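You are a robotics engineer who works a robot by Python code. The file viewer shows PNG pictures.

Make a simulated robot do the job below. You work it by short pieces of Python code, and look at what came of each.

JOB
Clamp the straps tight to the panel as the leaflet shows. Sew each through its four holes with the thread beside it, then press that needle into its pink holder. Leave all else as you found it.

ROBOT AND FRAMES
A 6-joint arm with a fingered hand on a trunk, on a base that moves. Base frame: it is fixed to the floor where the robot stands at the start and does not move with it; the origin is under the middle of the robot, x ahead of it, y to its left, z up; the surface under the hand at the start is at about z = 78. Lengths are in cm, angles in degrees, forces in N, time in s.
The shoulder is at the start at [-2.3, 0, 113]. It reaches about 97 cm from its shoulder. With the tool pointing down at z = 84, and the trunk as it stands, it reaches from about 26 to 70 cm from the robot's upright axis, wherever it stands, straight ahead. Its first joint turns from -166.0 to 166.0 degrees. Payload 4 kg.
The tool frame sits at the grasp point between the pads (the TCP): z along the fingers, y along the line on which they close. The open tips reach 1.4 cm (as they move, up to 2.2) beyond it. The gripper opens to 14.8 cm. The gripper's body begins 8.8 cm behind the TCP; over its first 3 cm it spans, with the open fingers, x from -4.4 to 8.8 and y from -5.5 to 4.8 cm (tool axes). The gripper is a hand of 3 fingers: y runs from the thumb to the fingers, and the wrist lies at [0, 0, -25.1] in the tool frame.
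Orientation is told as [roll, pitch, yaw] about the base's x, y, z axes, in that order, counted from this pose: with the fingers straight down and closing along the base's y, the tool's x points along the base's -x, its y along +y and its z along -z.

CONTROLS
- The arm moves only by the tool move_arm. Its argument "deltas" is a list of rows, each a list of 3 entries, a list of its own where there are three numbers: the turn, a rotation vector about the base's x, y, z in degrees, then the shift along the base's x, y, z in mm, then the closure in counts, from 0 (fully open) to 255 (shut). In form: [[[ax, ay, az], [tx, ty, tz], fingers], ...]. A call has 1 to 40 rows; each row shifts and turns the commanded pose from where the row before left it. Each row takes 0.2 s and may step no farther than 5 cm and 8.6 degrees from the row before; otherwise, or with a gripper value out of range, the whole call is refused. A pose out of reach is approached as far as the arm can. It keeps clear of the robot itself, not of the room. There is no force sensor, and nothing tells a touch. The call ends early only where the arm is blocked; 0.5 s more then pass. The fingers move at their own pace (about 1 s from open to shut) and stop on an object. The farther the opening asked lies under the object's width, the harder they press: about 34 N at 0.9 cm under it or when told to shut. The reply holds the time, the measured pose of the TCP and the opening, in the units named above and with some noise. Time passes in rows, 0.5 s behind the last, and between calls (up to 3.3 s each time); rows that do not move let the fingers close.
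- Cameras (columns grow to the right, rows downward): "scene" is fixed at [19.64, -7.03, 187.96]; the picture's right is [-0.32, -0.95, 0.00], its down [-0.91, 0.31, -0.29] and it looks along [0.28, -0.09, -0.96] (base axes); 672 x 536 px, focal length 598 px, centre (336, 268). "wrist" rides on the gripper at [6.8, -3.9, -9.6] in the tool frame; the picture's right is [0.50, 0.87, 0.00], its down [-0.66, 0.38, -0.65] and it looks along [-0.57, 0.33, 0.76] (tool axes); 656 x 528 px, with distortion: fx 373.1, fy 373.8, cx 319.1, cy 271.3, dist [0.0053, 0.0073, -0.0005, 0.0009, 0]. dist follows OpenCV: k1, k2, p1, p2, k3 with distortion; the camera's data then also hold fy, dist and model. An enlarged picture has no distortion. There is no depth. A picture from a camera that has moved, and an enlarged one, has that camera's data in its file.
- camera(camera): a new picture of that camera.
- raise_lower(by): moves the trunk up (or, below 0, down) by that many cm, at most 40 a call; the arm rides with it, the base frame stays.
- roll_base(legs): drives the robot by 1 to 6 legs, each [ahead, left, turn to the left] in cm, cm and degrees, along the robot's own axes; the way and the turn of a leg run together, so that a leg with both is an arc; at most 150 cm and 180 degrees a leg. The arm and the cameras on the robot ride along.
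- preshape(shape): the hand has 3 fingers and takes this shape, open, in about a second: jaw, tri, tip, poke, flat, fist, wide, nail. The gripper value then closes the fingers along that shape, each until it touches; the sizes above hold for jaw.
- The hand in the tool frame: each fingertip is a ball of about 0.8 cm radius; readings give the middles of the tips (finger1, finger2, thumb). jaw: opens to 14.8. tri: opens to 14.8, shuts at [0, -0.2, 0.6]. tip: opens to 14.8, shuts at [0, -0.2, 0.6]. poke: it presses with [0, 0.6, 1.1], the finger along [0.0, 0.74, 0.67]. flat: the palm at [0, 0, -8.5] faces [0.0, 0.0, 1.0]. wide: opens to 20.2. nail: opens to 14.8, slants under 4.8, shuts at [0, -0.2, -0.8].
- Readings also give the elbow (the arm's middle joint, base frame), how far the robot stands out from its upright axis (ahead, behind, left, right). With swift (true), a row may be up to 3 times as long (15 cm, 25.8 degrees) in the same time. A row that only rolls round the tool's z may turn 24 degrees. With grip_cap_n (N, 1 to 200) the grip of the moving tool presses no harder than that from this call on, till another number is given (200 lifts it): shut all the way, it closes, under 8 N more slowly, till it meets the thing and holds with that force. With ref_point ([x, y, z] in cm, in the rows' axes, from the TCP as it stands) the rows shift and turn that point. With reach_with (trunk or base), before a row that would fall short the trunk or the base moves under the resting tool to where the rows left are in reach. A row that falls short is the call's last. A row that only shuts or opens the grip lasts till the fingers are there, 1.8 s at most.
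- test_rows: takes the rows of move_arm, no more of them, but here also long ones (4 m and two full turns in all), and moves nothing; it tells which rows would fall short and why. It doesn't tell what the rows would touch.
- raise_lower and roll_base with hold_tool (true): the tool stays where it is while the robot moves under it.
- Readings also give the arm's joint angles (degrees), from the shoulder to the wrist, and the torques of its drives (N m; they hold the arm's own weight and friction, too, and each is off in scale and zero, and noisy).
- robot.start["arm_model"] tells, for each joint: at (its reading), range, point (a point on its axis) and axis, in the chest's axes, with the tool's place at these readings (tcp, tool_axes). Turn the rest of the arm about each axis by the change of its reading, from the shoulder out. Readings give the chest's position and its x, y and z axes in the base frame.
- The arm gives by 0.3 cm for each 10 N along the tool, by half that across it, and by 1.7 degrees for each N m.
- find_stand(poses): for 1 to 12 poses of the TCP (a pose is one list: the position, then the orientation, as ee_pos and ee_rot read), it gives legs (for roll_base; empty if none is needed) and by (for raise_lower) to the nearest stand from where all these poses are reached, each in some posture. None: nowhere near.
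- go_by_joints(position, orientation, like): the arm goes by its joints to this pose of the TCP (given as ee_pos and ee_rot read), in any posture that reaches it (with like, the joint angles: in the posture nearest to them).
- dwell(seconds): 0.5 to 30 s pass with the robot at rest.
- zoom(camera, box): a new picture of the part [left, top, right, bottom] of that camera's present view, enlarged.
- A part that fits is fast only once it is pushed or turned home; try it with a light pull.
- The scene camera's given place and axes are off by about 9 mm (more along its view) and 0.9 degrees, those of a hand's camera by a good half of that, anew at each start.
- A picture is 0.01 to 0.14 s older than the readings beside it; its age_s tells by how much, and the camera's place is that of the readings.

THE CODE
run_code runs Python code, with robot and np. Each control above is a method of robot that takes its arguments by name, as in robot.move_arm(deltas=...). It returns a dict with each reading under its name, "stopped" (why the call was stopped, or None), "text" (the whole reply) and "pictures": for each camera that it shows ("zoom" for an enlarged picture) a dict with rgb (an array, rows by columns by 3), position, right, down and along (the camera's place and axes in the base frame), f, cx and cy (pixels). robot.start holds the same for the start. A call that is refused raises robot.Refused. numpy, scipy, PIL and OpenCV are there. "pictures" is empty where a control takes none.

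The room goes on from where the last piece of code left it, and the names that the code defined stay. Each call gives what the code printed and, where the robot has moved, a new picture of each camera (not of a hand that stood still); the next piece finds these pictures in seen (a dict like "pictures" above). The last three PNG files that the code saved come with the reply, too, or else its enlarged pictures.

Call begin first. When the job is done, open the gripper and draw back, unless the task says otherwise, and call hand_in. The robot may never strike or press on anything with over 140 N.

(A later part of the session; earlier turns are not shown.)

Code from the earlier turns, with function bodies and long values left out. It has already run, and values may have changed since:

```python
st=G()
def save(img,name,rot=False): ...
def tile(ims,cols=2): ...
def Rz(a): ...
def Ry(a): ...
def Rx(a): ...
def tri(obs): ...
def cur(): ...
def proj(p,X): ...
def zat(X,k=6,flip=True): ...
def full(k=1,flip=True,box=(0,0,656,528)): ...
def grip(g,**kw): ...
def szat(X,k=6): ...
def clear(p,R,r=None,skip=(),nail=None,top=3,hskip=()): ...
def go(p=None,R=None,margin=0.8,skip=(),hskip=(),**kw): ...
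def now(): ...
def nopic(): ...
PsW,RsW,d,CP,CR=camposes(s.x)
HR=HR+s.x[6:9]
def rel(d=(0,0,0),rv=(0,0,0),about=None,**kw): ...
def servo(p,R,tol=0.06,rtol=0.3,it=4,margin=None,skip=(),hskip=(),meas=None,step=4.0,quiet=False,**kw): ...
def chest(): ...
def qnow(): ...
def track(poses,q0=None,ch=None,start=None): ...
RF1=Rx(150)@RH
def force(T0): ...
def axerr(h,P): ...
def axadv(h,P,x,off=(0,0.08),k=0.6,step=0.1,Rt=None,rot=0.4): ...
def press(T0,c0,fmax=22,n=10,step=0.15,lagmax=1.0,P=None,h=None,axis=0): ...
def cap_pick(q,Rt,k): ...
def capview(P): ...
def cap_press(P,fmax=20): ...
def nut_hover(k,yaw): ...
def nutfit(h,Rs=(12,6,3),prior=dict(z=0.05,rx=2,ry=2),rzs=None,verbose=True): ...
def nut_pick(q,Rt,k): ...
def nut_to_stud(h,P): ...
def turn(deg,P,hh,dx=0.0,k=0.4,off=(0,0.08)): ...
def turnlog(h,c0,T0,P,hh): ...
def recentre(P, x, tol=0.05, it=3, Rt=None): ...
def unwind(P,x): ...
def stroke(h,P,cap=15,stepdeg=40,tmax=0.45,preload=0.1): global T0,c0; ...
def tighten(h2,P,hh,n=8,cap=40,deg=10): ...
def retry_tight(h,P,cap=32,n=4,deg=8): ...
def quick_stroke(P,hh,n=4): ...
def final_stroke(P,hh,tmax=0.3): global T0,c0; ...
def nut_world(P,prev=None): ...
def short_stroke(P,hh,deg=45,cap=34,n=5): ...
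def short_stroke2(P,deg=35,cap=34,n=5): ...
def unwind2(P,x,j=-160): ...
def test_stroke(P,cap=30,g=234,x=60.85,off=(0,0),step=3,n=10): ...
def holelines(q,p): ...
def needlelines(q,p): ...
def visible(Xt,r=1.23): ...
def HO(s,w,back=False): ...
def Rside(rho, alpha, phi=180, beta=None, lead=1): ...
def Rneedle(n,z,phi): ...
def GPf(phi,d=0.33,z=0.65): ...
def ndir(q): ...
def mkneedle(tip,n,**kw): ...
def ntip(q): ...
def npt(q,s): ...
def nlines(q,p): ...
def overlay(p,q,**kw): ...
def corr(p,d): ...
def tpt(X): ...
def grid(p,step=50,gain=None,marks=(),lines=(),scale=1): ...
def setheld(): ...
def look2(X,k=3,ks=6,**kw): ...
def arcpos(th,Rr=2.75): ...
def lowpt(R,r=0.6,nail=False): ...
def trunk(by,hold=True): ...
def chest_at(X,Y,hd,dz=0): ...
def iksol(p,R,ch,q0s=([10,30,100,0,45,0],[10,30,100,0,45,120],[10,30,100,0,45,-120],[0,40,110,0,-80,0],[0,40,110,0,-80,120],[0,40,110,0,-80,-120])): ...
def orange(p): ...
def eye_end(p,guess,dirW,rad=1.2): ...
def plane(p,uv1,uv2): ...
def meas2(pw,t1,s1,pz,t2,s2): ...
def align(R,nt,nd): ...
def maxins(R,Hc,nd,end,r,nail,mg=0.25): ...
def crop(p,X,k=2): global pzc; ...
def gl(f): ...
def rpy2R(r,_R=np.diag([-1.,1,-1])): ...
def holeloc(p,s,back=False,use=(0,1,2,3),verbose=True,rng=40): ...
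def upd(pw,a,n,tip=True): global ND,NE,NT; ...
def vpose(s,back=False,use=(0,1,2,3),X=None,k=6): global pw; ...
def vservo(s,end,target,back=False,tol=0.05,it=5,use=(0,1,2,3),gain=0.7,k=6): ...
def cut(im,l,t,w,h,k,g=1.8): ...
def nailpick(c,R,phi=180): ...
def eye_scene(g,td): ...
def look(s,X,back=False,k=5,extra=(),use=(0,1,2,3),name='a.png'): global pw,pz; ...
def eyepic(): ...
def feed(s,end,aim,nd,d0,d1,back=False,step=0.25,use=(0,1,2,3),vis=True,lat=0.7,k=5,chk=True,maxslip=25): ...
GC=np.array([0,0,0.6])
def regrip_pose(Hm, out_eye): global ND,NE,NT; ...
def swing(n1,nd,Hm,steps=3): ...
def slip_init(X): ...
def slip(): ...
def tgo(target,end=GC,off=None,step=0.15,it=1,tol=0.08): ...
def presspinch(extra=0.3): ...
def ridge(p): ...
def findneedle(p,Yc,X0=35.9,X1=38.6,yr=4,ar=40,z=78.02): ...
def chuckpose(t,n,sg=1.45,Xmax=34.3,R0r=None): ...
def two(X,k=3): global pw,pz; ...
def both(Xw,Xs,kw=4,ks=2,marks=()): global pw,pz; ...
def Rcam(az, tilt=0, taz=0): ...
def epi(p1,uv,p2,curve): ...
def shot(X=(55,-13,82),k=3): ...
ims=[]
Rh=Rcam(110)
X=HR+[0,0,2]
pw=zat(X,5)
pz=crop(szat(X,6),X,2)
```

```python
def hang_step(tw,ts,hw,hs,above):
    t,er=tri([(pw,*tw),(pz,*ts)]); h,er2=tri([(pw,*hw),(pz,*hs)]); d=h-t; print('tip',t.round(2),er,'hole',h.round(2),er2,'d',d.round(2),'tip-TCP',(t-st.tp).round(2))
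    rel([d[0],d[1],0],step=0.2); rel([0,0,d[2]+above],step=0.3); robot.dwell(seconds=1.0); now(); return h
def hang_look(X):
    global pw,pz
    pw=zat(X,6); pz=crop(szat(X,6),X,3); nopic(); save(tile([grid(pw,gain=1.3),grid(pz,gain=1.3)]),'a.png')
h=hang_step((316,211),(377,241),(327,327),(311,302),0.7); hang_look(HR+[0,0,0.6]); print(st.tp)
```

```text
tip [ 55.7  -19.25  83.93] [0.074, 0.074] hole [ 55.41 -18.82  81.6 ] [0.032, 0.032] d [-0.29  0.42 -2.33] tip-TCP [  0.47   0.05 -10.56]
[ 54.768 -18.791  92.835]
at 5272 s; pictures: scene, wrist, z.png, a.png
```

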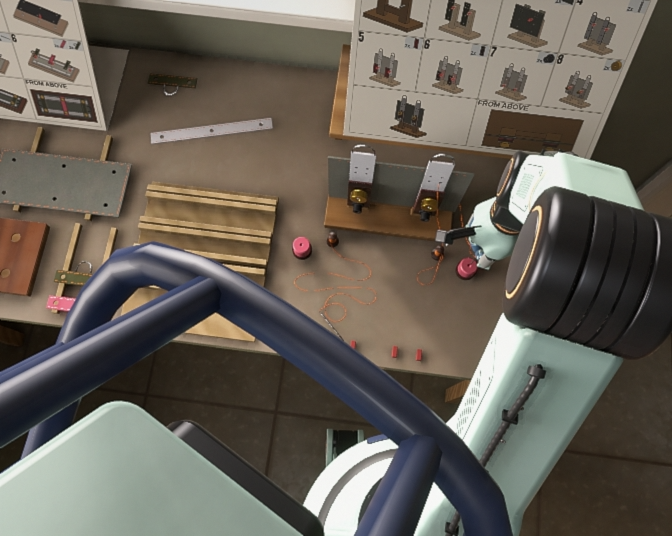

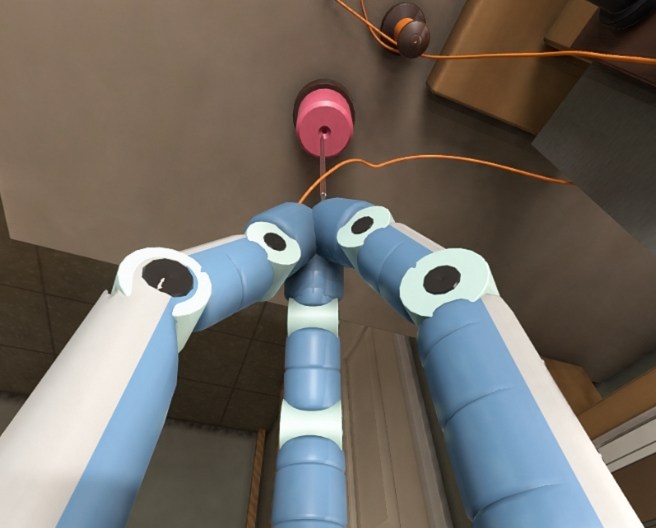

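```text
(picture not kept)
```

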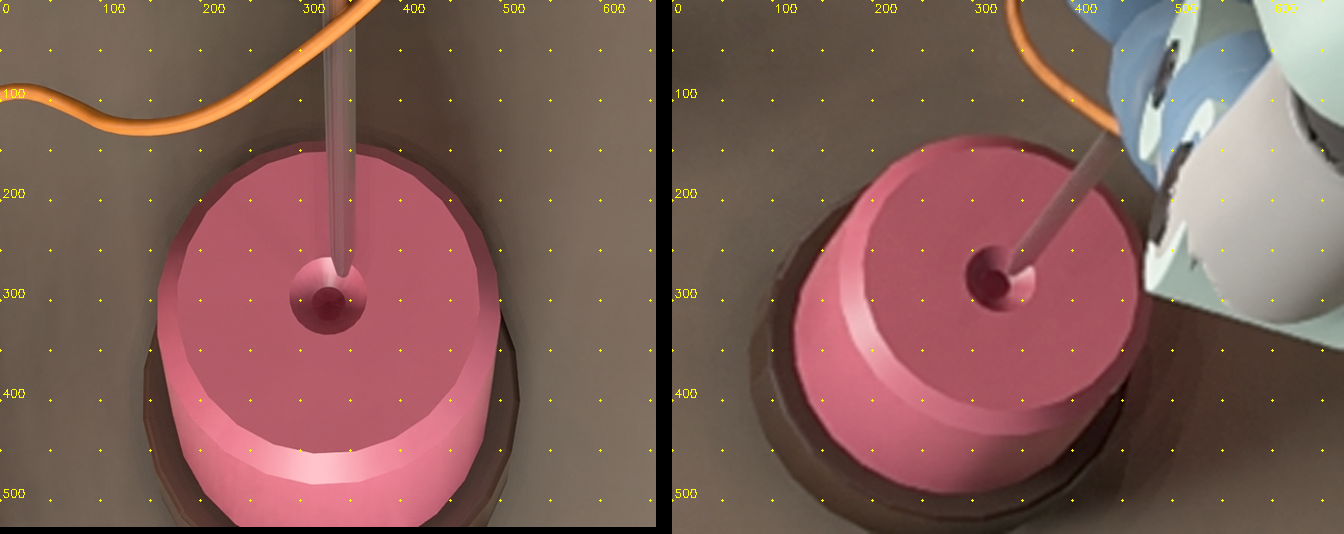

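```python
h=hang_step((344,277),(1010-672,272),(328,296),(1000-672,278),0.0); ims=[]
for dz in (-0.5,-0.6,-0.6,-0.5):
    rel([0,0,dz],step=0.15); now(); ims.append(grid(zat(HR+[0,0,2.5],3.5),gain=1.3)); print(st.tp.round(2))
nopic(); save(tile(ims),'a.png')
```

```text
tip [ 55.24 -18.76  82.29] [0.063, 0.063] hole [ 55.42 -18.82  81.51] [0.06, 0.06] d [ 0.18 -0.06 -0.78] tip-TCP [  0.47   0.03 -10.54]
[ 55.06 -18.88  91.49]
[ 55.11 -18.91  91.  ]
[ 55.04 -18.92  90.34]
[ 55.08 -18.96  89.84]
at 5286 s; pictures: scene, wrist, z.png, a.png
```

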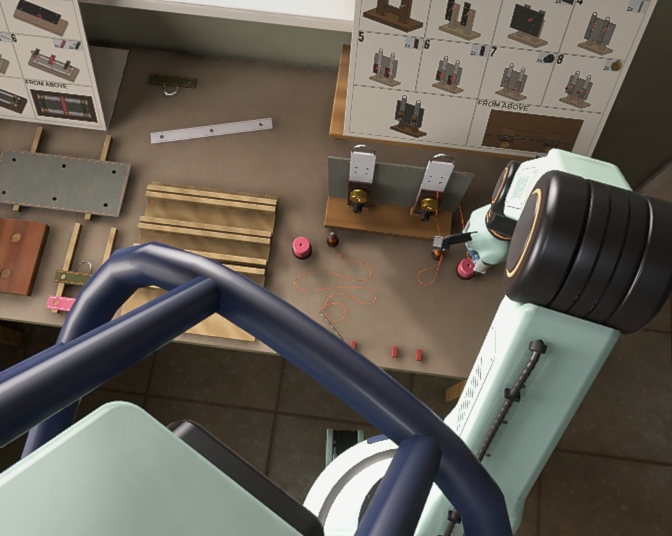

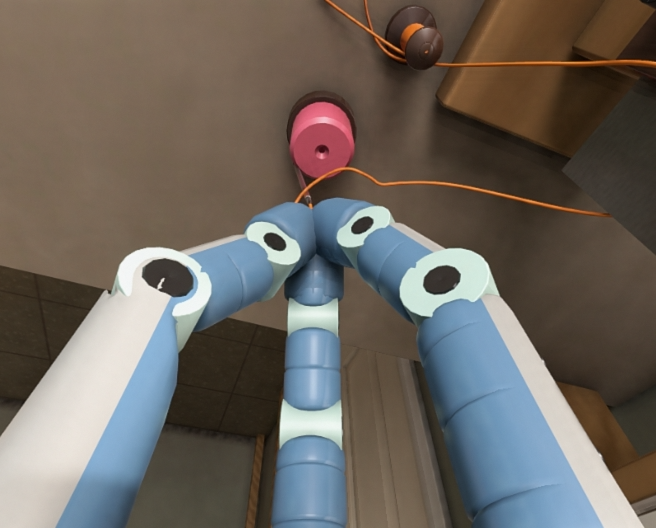

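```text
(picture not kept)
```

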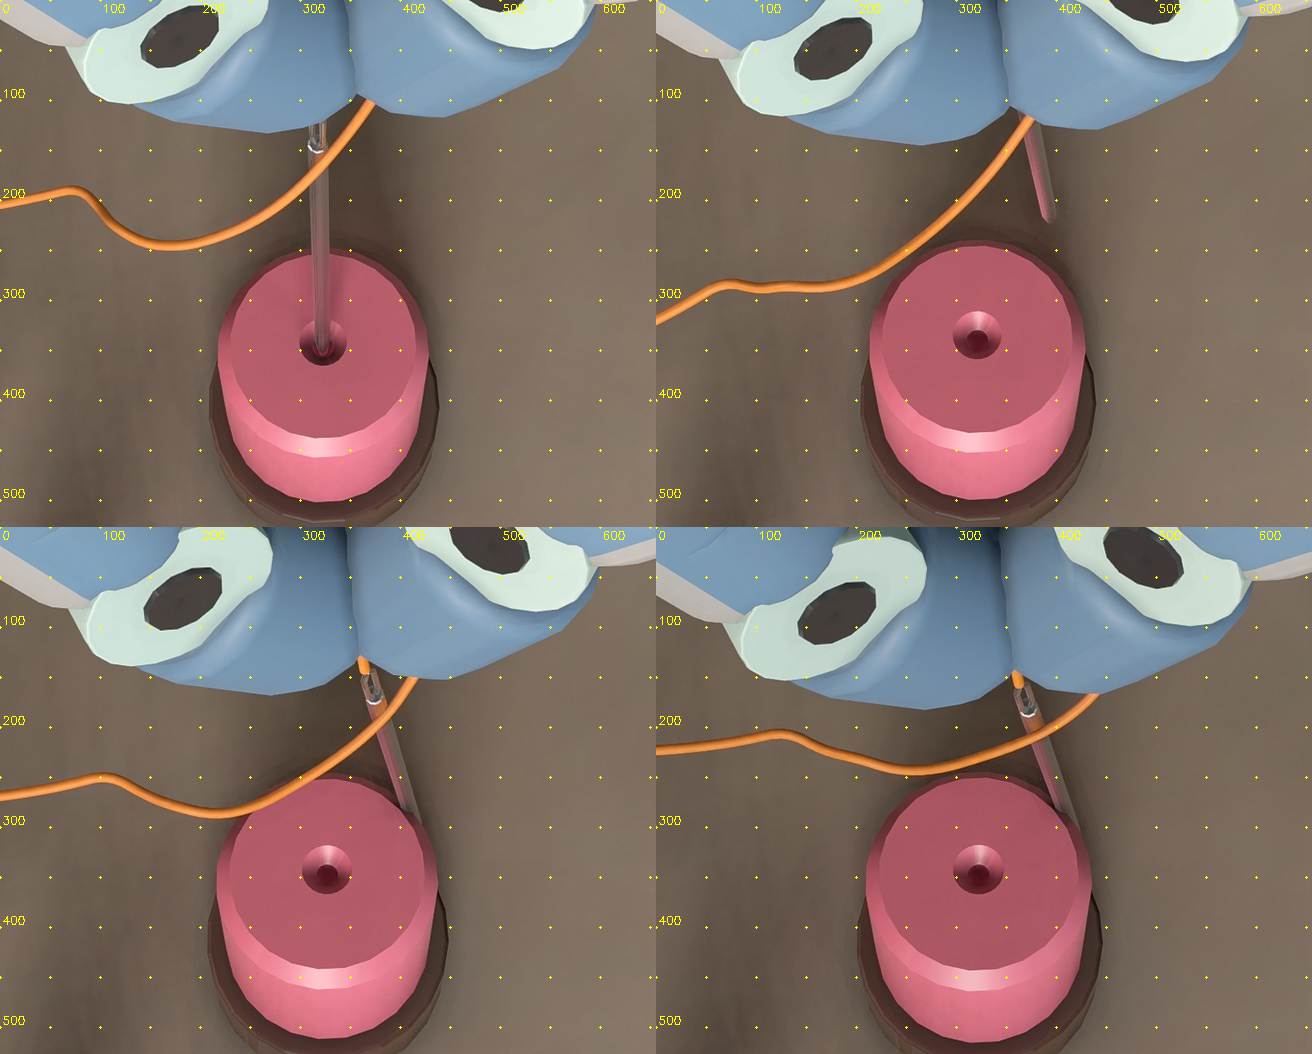

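```python
rel([0,0,3.2],step=0.3); robot.dwell(seconds=2.5); now(); hang_look(HR+[0,0,0.6]); print(st.tp,st.tips.tolist())
```

```text
[ 55.081 -18.91   93.044] [[0.54, 0.31, 0.82], [-0.38, 0.34, 0.82], [0.03, -0.45, 0.65]]
at 5296 s; pictures: scene, wrist, z.png, a.png
```

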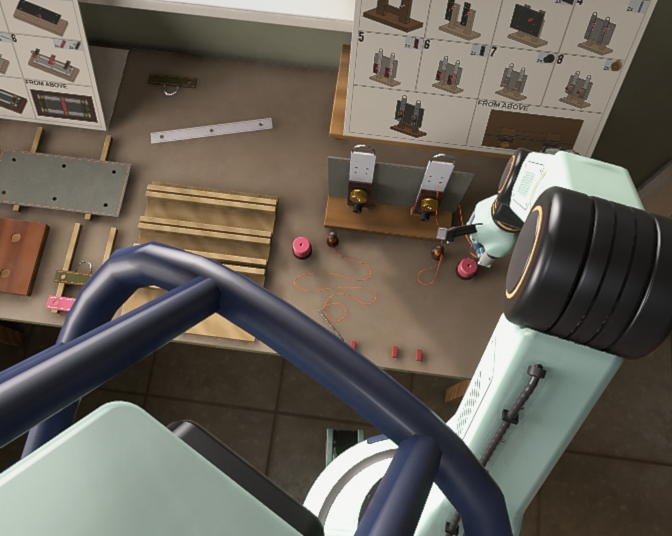

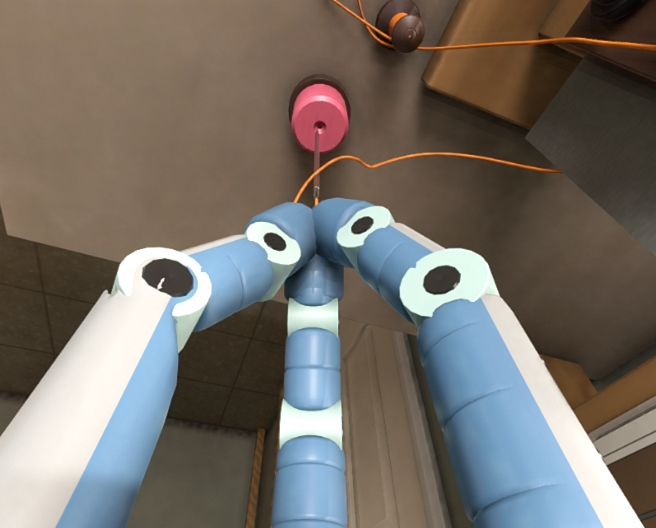

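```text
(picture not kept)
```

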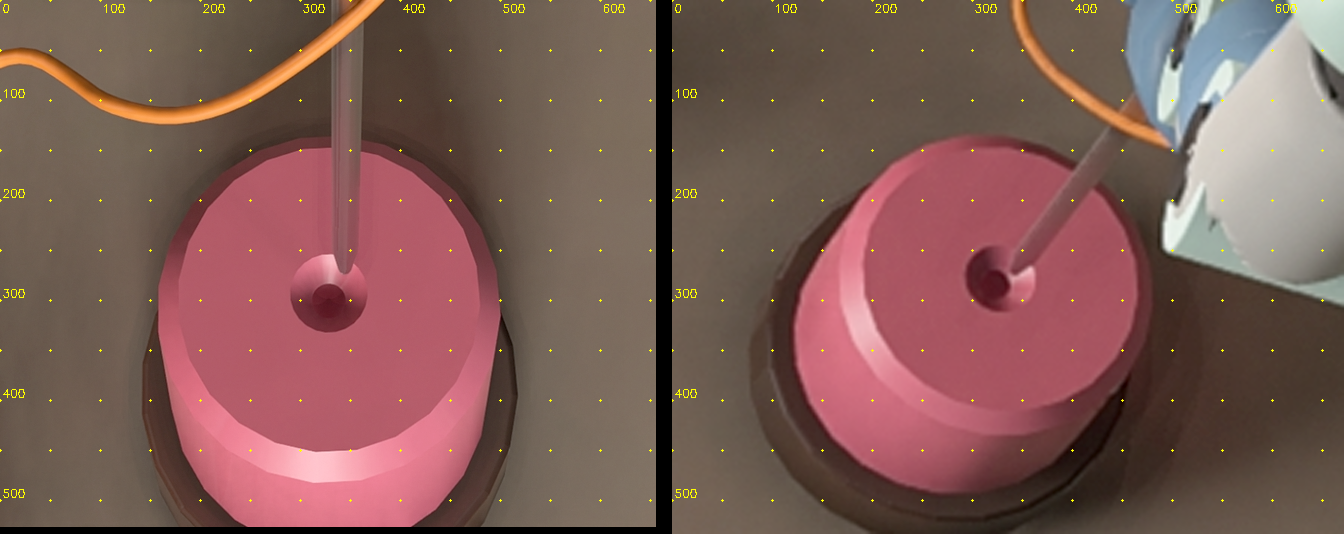

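```python
h=hang_step((346,273),(1012-672,272),(329,293),(1000-672,278),0.25)
def lower_watch(Xe,n=14,step=0.15,lim=7):
    slip_init(Xe); ims=[]
    for i in range(n):
        rel([0,0,-step],step=step); s=slip(); print(i,round(cur()[0][2],2),s); ims.append(zat(HR+[0,0,0.5],6)['rgb'][150:420,230:430]) if False else None
        if np.hypot(s[0],s[1])>lim or s[2]<0.6: print('stall'); break
    now()
tipT=st.tR.T@(np.array([h[0],h[1],h[2]+0.25])-st.tp); Xe=tipT+st.tR.T@np.array([0,0,6.5]); print(Xe)
lower_watch(Xe)
pw=zat(HR+[0,0,2.5],3.5); nopic(); save(tile([grid(pw,gain=1.3),slip.im]),'a.png'); print(st.tp)
```

```text
tip [ 55.22 -18.77  82.38] [0.056, 0.056] hole [ 55.39 -18.8   81.62] [0.052, 0.052] d [ 0.17 -0.04 -0.77] tip-TCP [  0.14   0.14 -10.66]
[0.162 0.069 4.133]
0 92.42 (0, 0, 0.98)
1 92.27 (0, 1, 0.98)
2 92.12 (-2, -1, 0.53)
stall
[ 55.242 -19.059  91.968]
at 5306 s; pictures: scene, wrist, z.png, a.png
```

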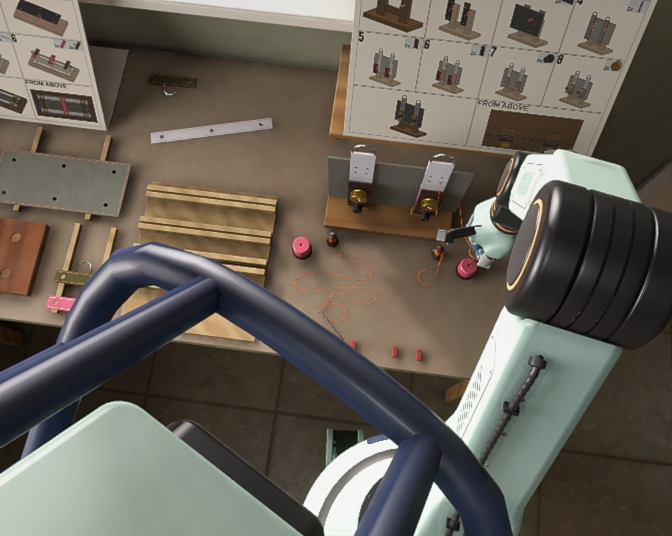

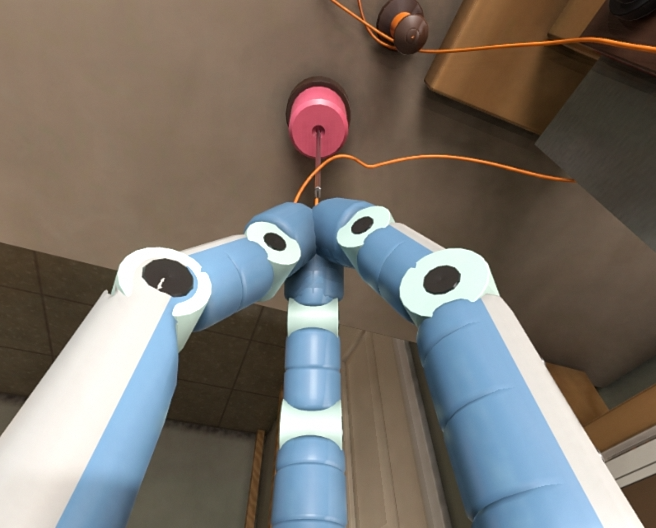

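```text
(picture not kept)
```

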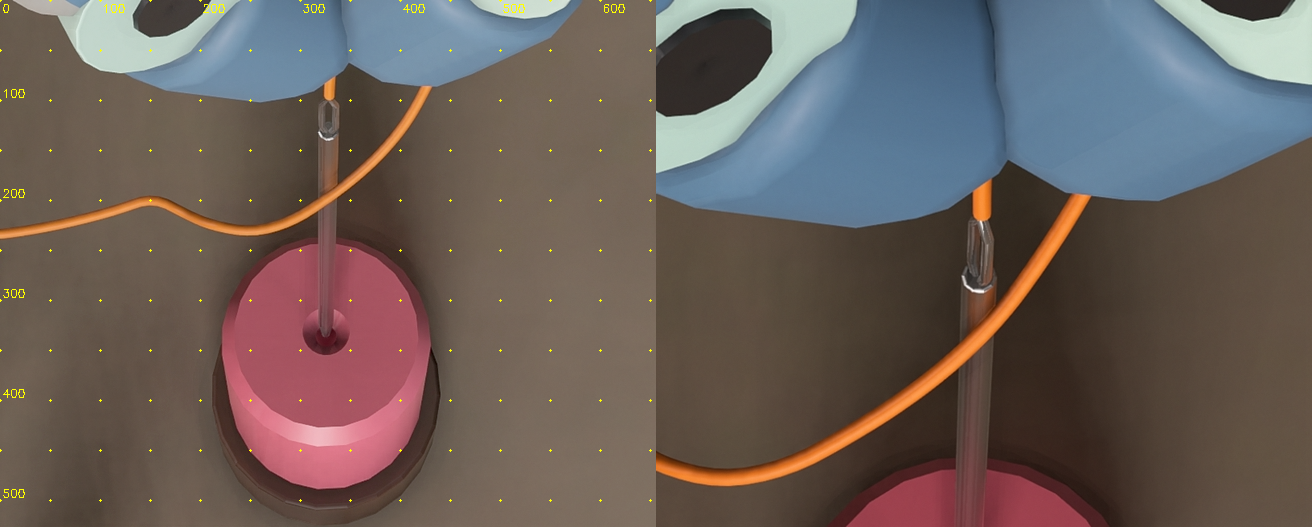

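```python
def strip():
    X=tpt(Xe+[0,0,3.0]); p=zat(X,4); u,v=proj(p,X); return p['rgb'][:,int(u)-60:int(u)+60].copy()
ims=[strip()]
for i in range(6):
    rel([0,0,-0.12],step=0.12); robot.dwell(seconds=0.5); ims.append(strip()); print(i,round(cur()[0][2],2),slip())
now(); nopic(); save(tile(ims,7),'a.png'); print(st.tp)
```

```text
0 92.0 (-4, 3, 0.93)
1 91.88 (-7, 83, 0.57)
2 91.76 (-4, 3, 0.94)
3 91.64 (0, 4, 0.78)
4 91.52 (-1, 3, 0.84)
5 91.4 (-14, 60, 0.39)
[ 55.136 -18.976  91.247]
at 5319 s; pictures: scene, wrist, z.png, a.png
```

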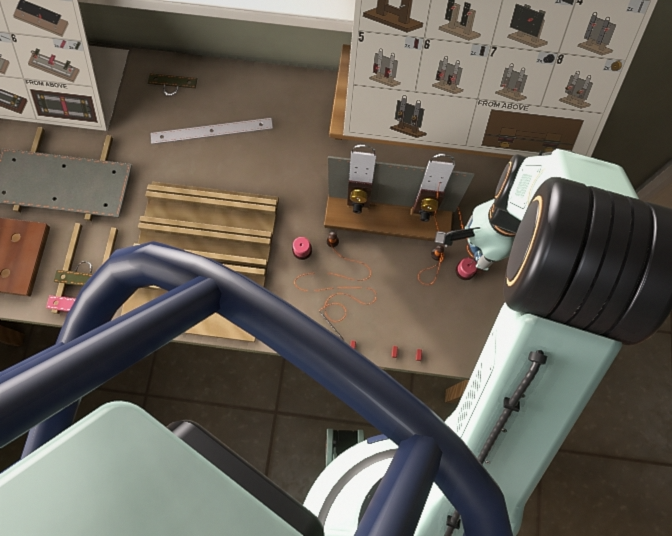

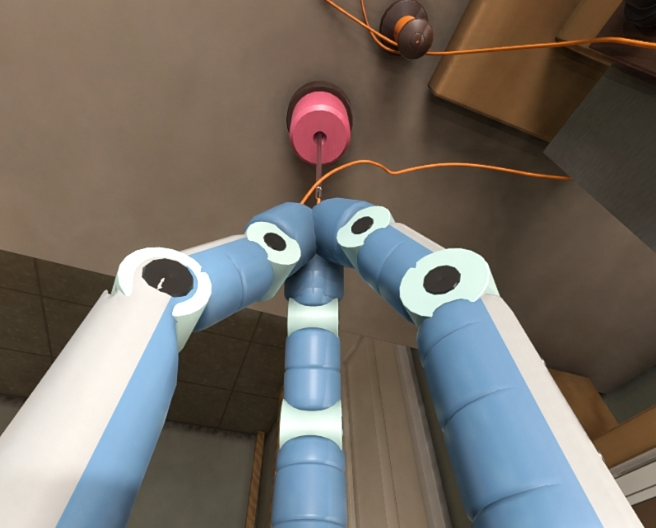

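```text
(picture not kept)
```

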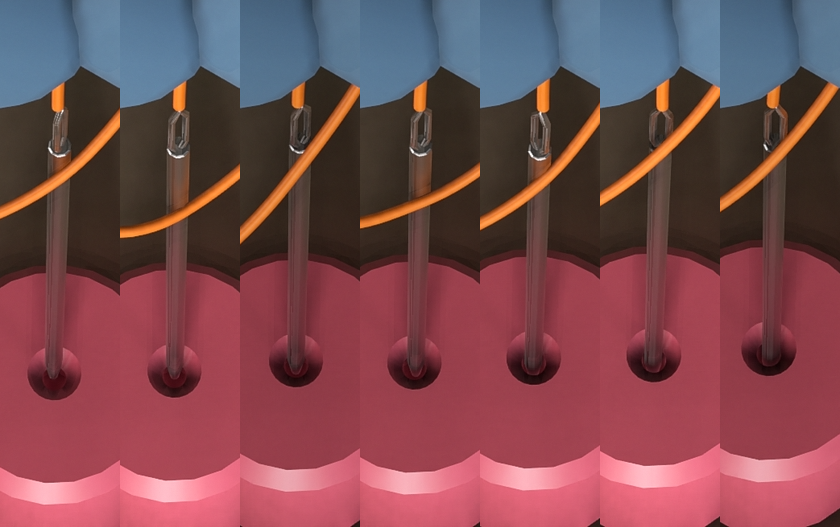

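```python
grip(205,grip_cap_n=4); robot.dwell(seconds=1); now(); a=grid(zat(HR+[0,0,3],2.5),gain=1.3)
nopic(); save(tile([a,grid(full(1))]),'a.png')
```

```text
at 5326 s; pictures: scene, wrist, z.png, a.png
```

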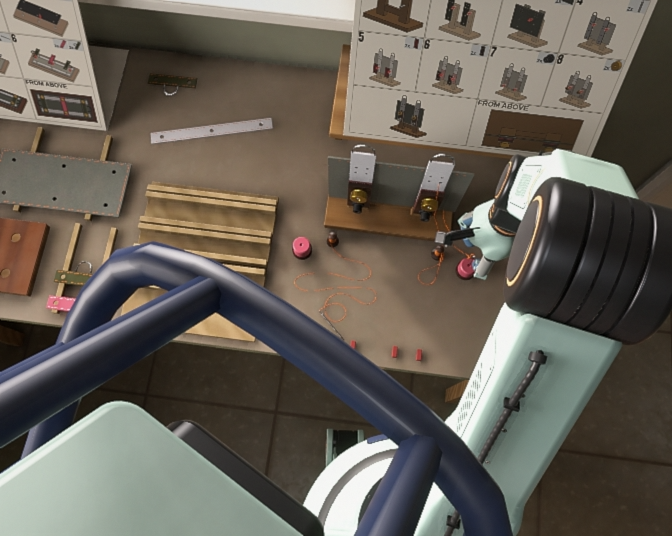

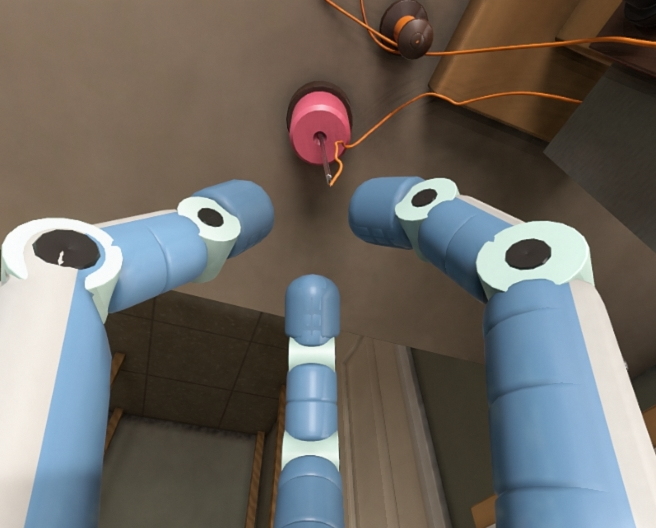

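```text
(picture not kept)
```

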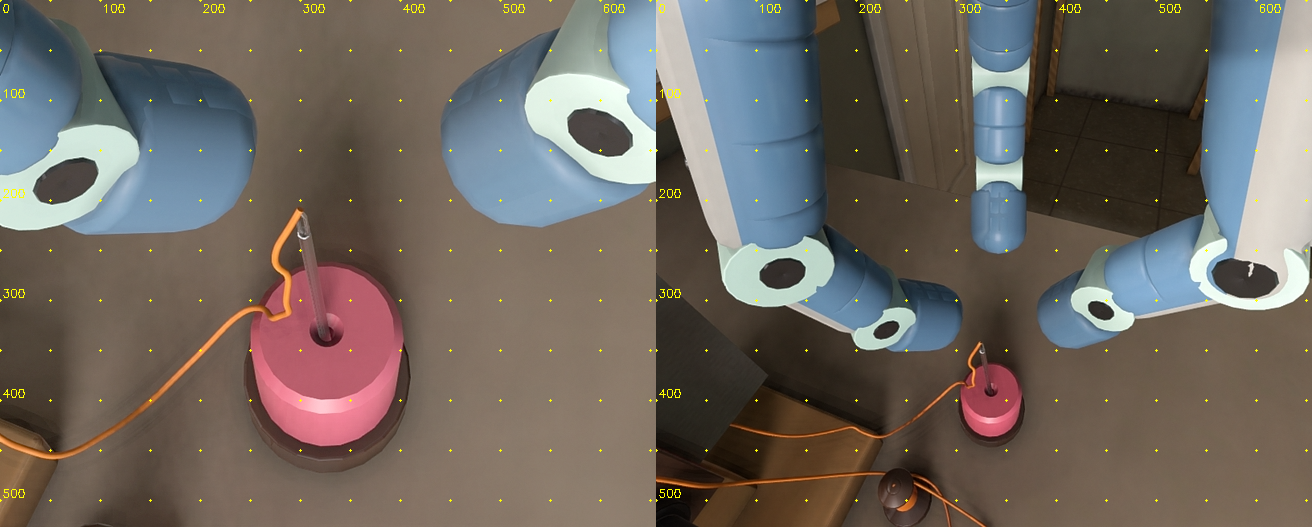

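```python
pwH=zat(HR+[0,0,3],4); X=HR+[0,0,2.5]; pzH=crop(szat(X,6),X,3)
al=12
Rlev=Ry(al)@Rx(-30)@RF1; print((Rlev@CP).round(1),'needle in tool',(Rlev.T@[0,0,-1]).round(2))
Rback=Ry(90)@Rlev; print((Rback@CP).round(1),Rback[:,2].round(2))
G=np.array([55.8,-18.9,85.0])
for ps in (20,35,50,65):
    R_=Rz(ps)@Rlev; p=G-R_@GC; print(ps,clear(p,R_,r=2.0)); track([([52,-24,96],Rz(ps)@Ry(35)@Rlev),(p-R_[:,2]*4,R_),(p,R_)])
nt=Rlev.T@np.array([0,0,-1.]); Hc=HO('R','LI',True)
for d in (-1,0,1.7,2.5):
    p=Hc+[5.9-d,0,0]-Rback@GC; print(d,clear(p,Rback,r=0.7),iksol(p,Rback,chest())[:1])
nopic(); save(tile([grid(pwH,gain=1.3),grid(pzH,gain=1.3)]),'a.png')
```

```text
[-8.9  7.5  2.2] needle in tool [-0.49 -0.85  0.21]
[2.2 7.5 8.9] [-0.21  0.   -0.98]
20 [(0.63, 'holdR', 'thtip'), (2.95, 'table', 'th1'), (3.75, 'spoolR', 'thtip')]
  q [  41.   22.  144.  109.   42. -134.] min|j6| 16  limit margin 3  minJ2 19 err 0.01
  q [  47.   69.  137.  116.   94. -174.] min|j6| 50  limit margin -2  minJ2 27 err 0.01
  q [  39.   69.  133.  123.   95. -170.] min|j6| 95  limit margin -0  minJ2 69 err 0.00
35 [(0.63, 'holdR', 'thtip'), (2.95, 'table', 'th1'), (4.01, 'spoolR', 'thtip')]
  q [  44.   24.  137.   88.   45. -128.] min|j6| 20  limit margin 10  minJ2 21 err 0.01
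  q [  51.   66.  126.   98.   84. -165.] min|j6| 51  limit margin 7  minJ2 29 err 0.01
  q [  44.   66.  125.  105.   85. -164.] min|j6| 85  limit margin 8  minJ2 66 err 0.00
50 [(0.63, 'holdR', 'thtip'), (2.95, 'table', 'th1'), (4.29, 'spoolR', 'thtip')]
  q [  45.   28.  129.   70.   51. -124.] min|j6| 22  limit margin 16  minJ2 22 err 0.01
  q [  51.   65.  114.   82.   82. -153.] min|j6| 55  limit margin 19  minJ2 32 err 0.00
  q [  45.   66.  114.   88.   82. -154.] min|j6| 82  limit margin 18  minJ2 65 err 0.00
65 [(0.63, 'holdR', 'thtip'), (2.95, 'table', 'th1'), (4.57, 'spoolR', 'thtip')]
  q [  44.   31.  120.   56.   57. -123.] min|j6| 24  limit margin 20  minJ2 24 err 0.01
  q [  48.   67.  101.   68.   85. -143.] min|j6| 61  limit margin 28  minJ2 36 err 0.00
  q [  44.   67.  103.   73.   83. -145.] min|j6| 83  limit margin 27  minJ2 67 err 0.00
-1 [(0.51, 'leaflet', 'f11'), (3.9, 'GR', 'th1'), (3.98, 'PJ', 'th1')] [([-0.0, 46.0, 67.0, 1.0, 73.0, 32.0], 42)]
0 [(1.43, 'leaflet', 'f11'), (2.96, 'GR', 'th1'), (3.05, 'PJ', 'th1')] [([-1.0, 44.0, 71.0, 1.0, 72.0, 32.0], 43)]
1.7 [(1.4, 'GR', 'th1'), (1.5, 'PJ', 'th1'), (1.54, 'SR', 'th1')] [([-1.0, 42.0, 76.0, 1.0, 69.0, 32.0], 46)]
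2.5 [(0.69, 'GR', 'th1'), (0.79, 'PJ', 'th1'), (0.85, 'SR', 'th1')] [([-1.0, 40.0, 78.0, 1.0, 68.0, 32.0], 47)]
at 5329 s; pictures: z.png, a.png
```

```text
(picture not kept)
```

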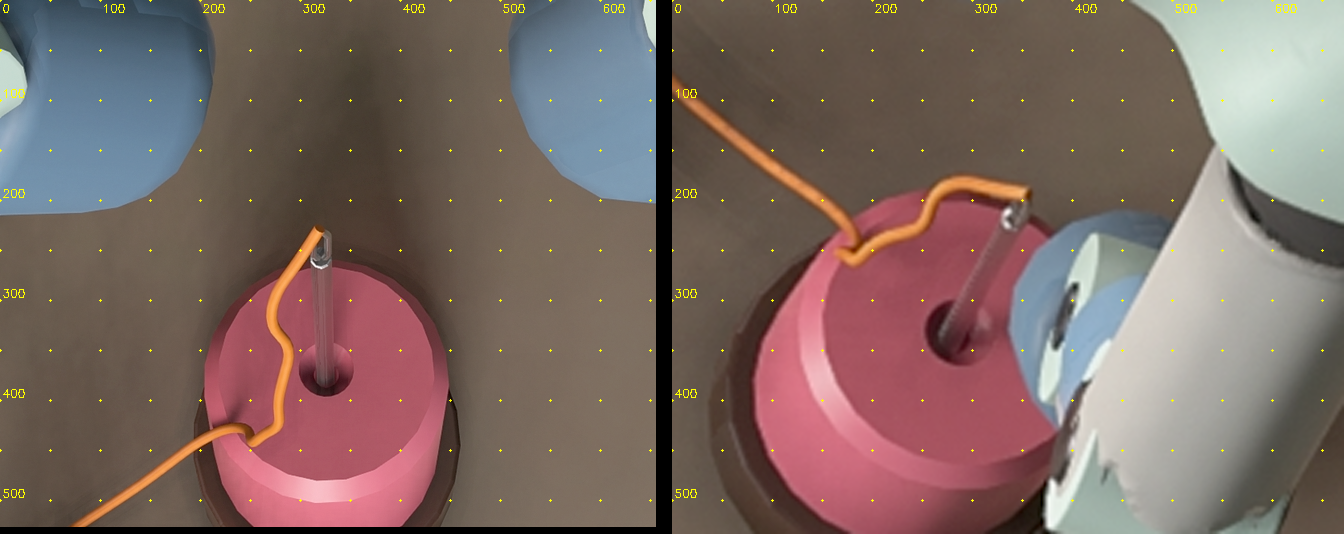

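```python
e,er=tri([(pzH,355,193),(pwH,322,230)]); print('eye',e.round(2),er)
k1,er=tri([(pzH,270,190),(pwH,275,305)]); print('bend',k1.round(2),er)
ps=55; Rg=Rz(ps)@Rlev; n=(HR-e)/np.linalg.norm(HR-e)
G=e+n*1.2; pg=G-Rg@GPf(240,0,0.62)
go([54,-21,96],quiet=True); go([52,-24,95],Rz(ps)@Ry(35)@Rlev,quiet=True); go(pg-Rg[:,2]*5+[0,0,2],Rg,quiet=True); grip(218,grip_cap_n=3)
servo(pg-Rg[:,2]*2.5,Rg,tol=0.1,it=2,step=1.5); print(qnow())
X=e-[0,0,2]; pw=zat(X,3); pz=crop(szat(X,6),X,2); mk=[e,G,HR]
nopic(); save(tile([grid(pw,marks=mk,gain=1.2),grid(pz,marks=mk,gain=1.2)]),'a.png')
```

```text
eye [ 55.36 -18.45  86.22] [0.072, 0.072]
bend [ 55.63 -17.83  85.37] [0.008, 0.008]
servo 2 at [ 53.64 -20.99  85.72] err [-0.01 -0.06 -0.05] [-0.18  0.01  0.12] w 2.19
[  48.3   65.5  111.2   79.2   82.  -151. ]
at 5343 s; pictures: scene, wrist, z.png, a.png
```

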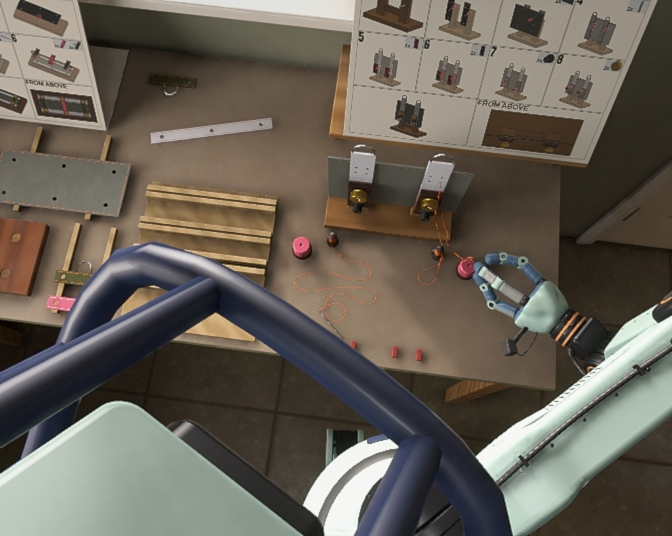

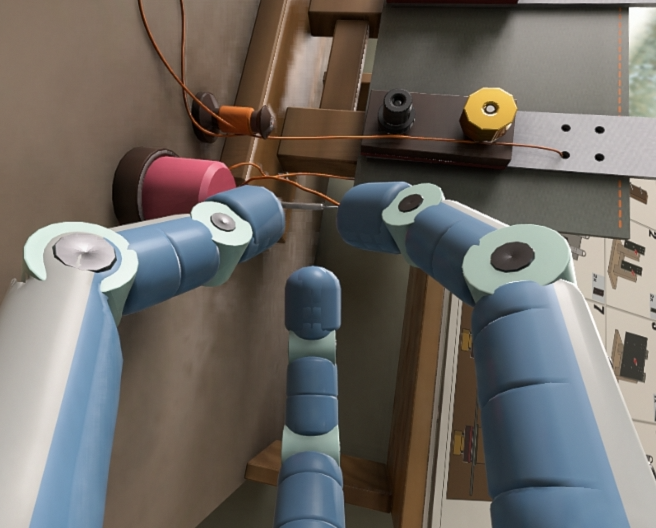

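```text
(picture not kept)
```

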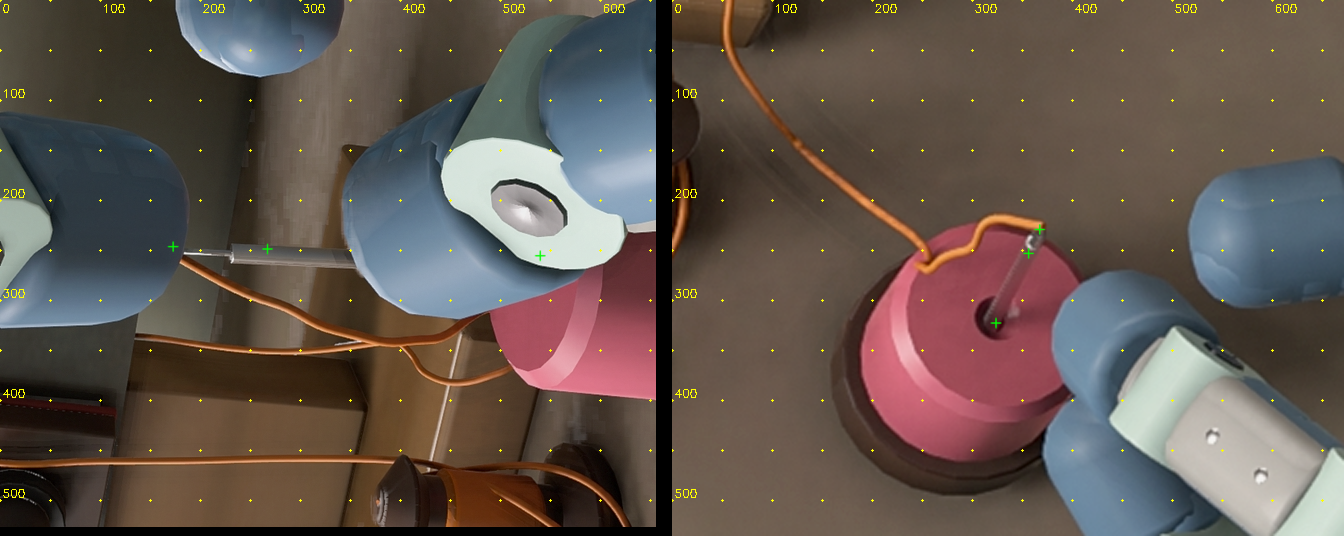

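```python
e2,er=tri([(pw,232,254),(pz,1033-672,241)]); print('eye base',e2.round(2),er)
n=(HR-e2)/np.linalg.norm(HR-e2); e=e2-n*0.8; G=e+n*1.6; gp=GPf(60,0.25,0.62); pg=G-Rg@gp
servo(pg,Rg,tol=0.06,it=4,step=0.5)
X=G; a=grid(zat(X,4),marks=[e,G,tpt(gp)],gain=1.2)
grip(255,grip_cap_n=3); robot.dwell(seconds=0.8); now(); print(st.tips.tolist())
pw=zat(X-[0,0,1],3); pz=crop(szat(X,6),X,2)
nopic(); save(tile([a,grid(pw,marks=[e,G,HR],gain=1.2),grid(pz,marks=[e,G,HR],gain=1.2)]),'a.png')
```

```text
eye base [ 55.39 -18.47  85.47] [0.052, 0.052]
servo 4 at [ 54.89 -18.84  84.87] err [-0.04 -0.07 -0.07] [ 0.12  0.01 -0.11] w 2.19
[[0.66, 0.42, 0.68], [-0.85, 0.54, 0.6], [0.12, -0.73, 0.59]]
at 5357 s; pictures: scene, wrist, z.png, a.png
```

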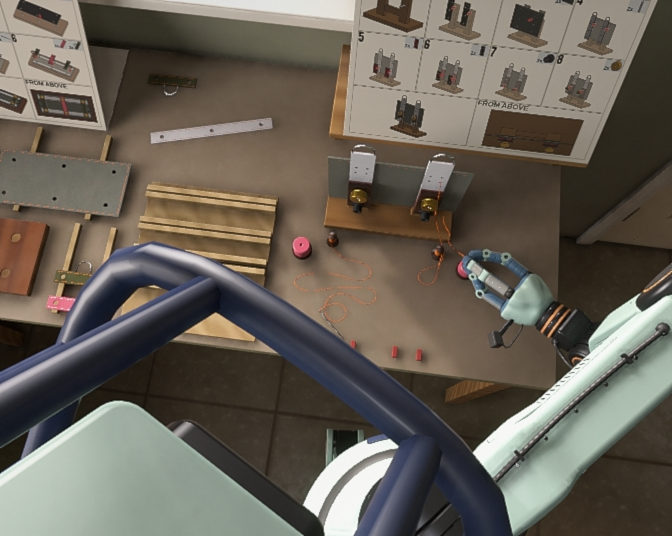

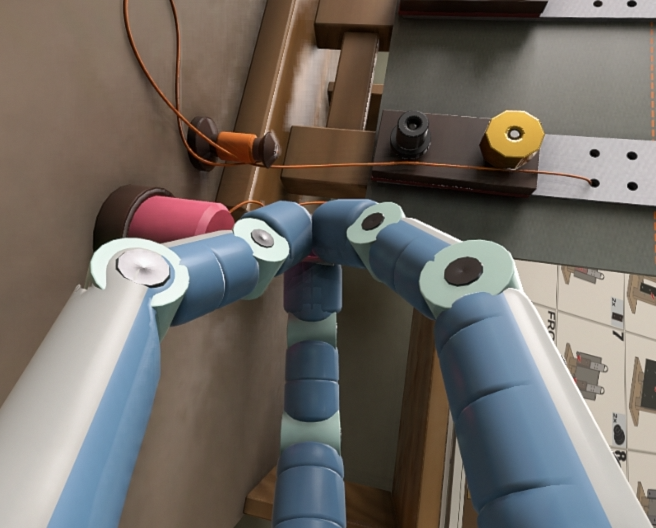

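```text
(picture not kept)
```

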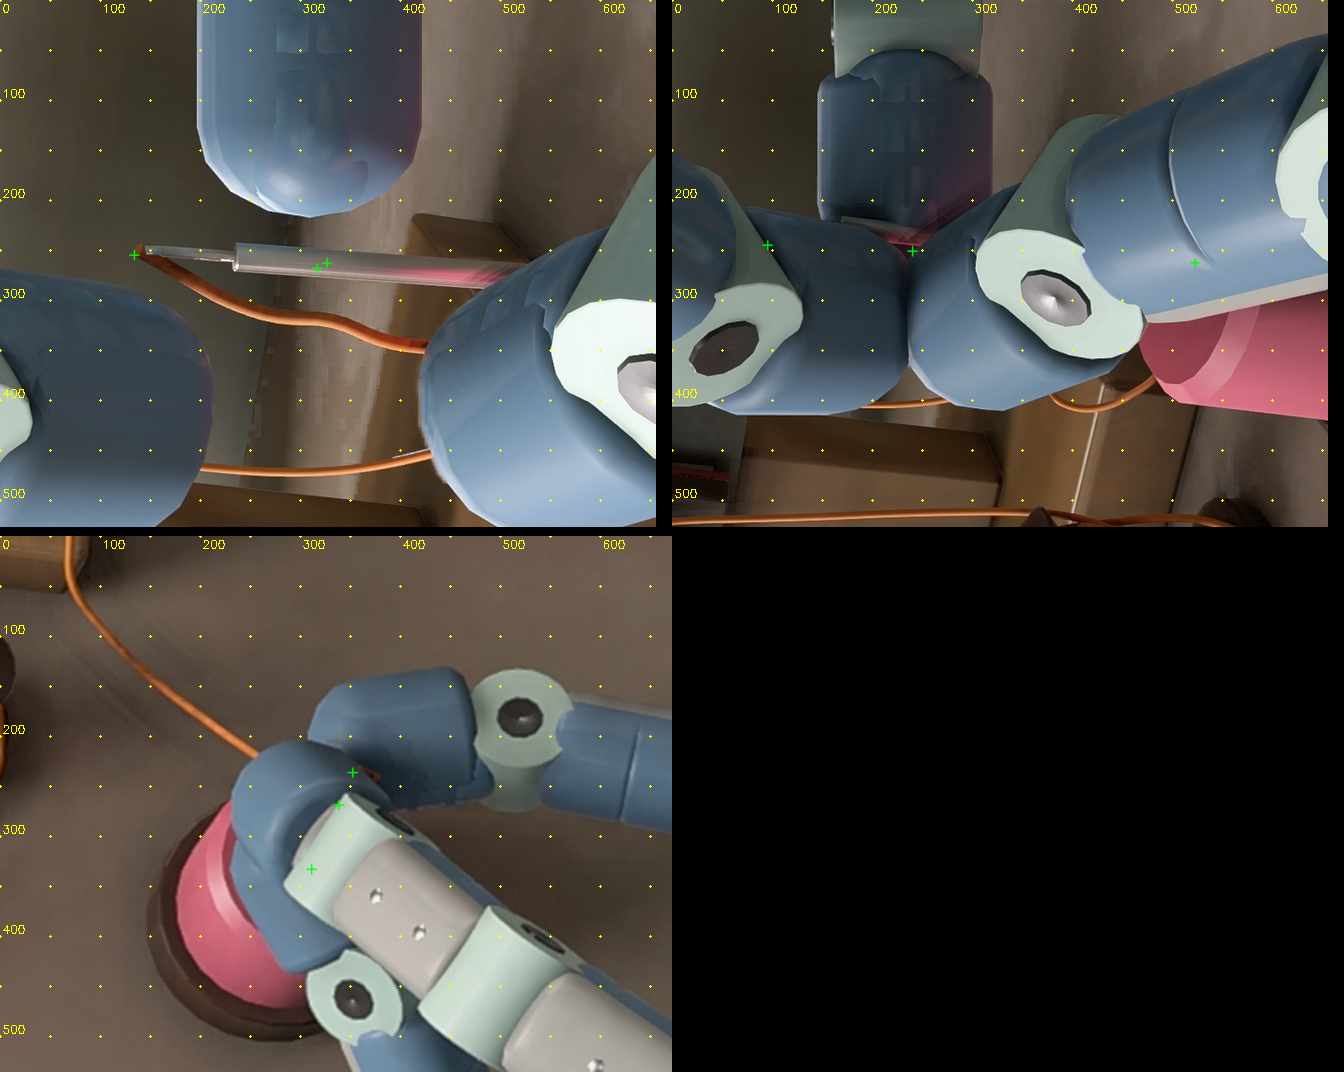

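```python
rel([0,0,1.2],step=0.15); rel([0,0,2.6],step=0.3); now(); print(st.tips.tolist())
ND=st.tR.T@np.array([0,0,-1.]); NE=gp-ND*1.6; NT=NE+ND*7.1; setheld()
X=tpt(NT-ND*1.5); pw=zat(X,2); pz=crop(szat(X,6),X,2); mk=[tpt(NE),tpt(NT)]
nopic(); save(tile([grid(pw,marks=mk,gain=1.2),grid(pz,marks=mk,gain=1.2)]),'a.png')
```

```text
[[0.69, 0.4, 0.59], [-0.53, 0.34, 0.46], [0.12, -0.73, 0.59]]
at 5366 s; pictures: scene, wrist, z.png, a.png
```

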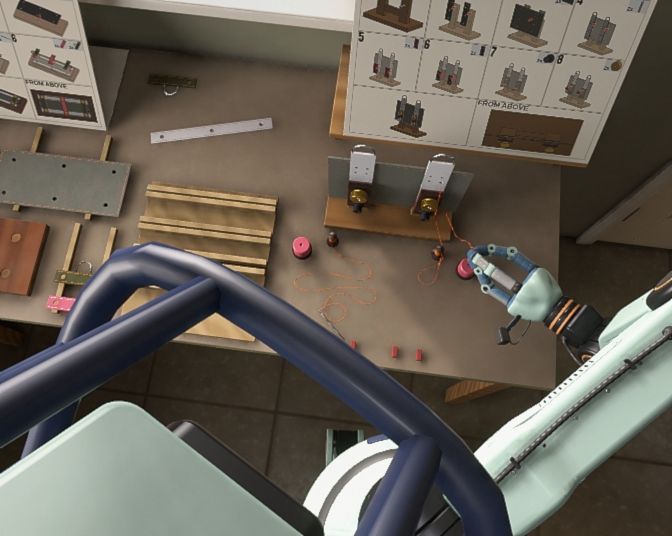

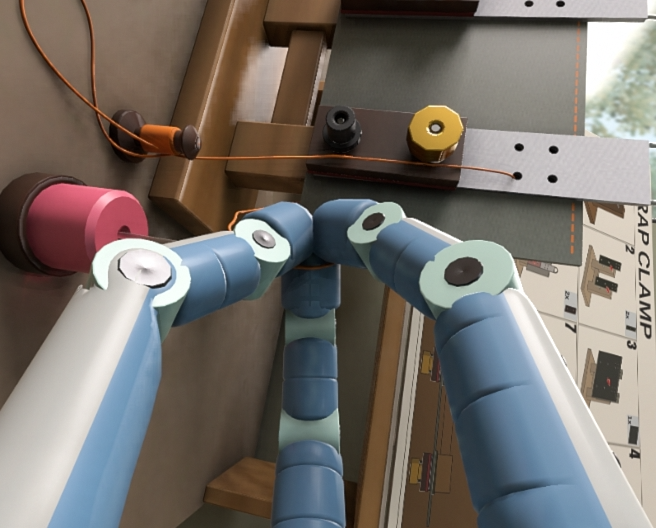

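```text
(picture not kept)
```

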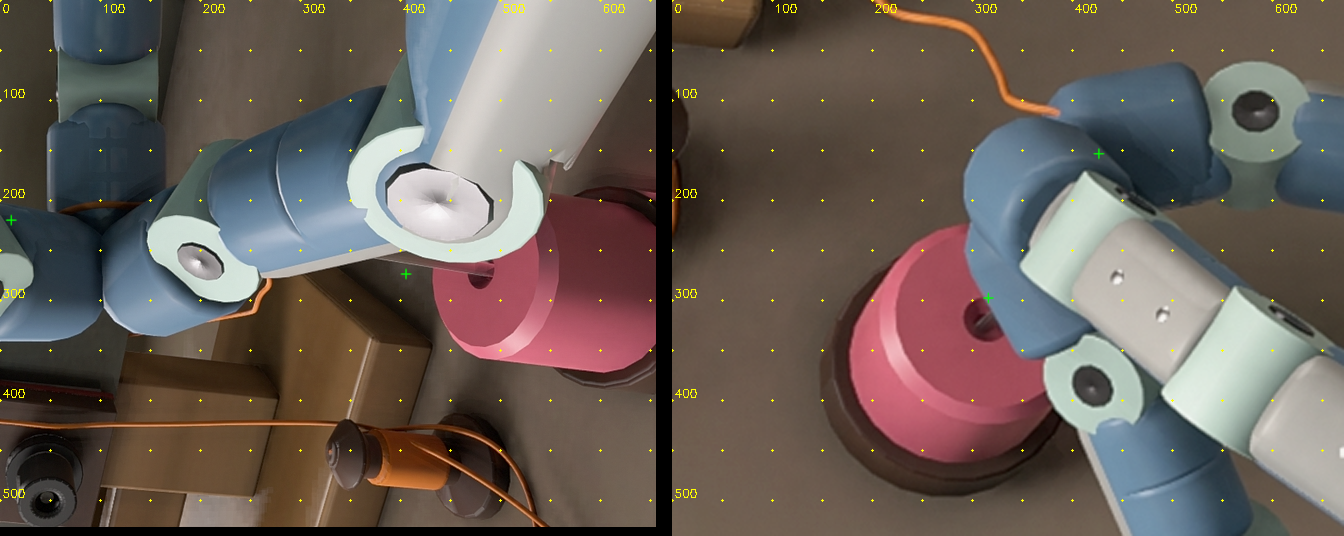

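```python
st.held=None
rel([0,0,-0.5],step=0.25); grip(205,grip_cap_n=3); robot.dwell(seconds=1); now()
X=HR+[0,0,3.5]; pw=zat(X,2); pz=crop(szat(X,6),X,2)
nopic(); save(tile([grid(pw,gain=1.2),grid(pz,gain=1.2)]),'a.png')
```

```text
at 5373 s; pictures: scene, wrist, z.png, a.png
```

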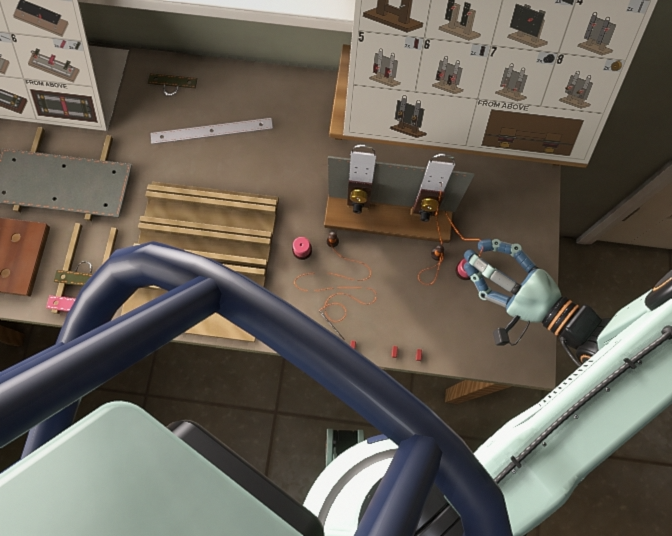

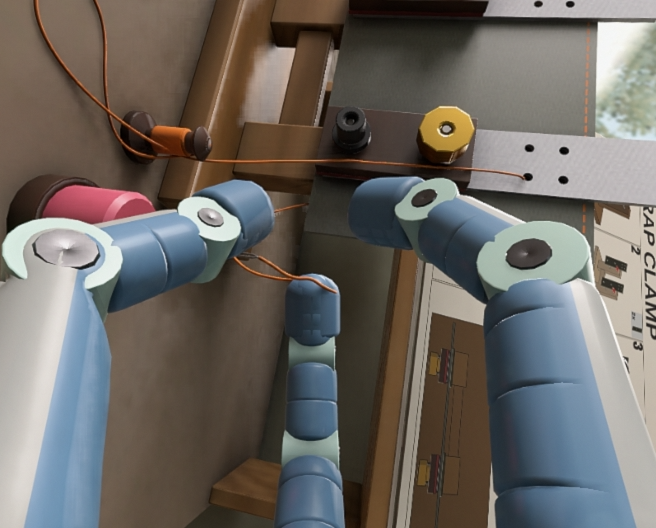

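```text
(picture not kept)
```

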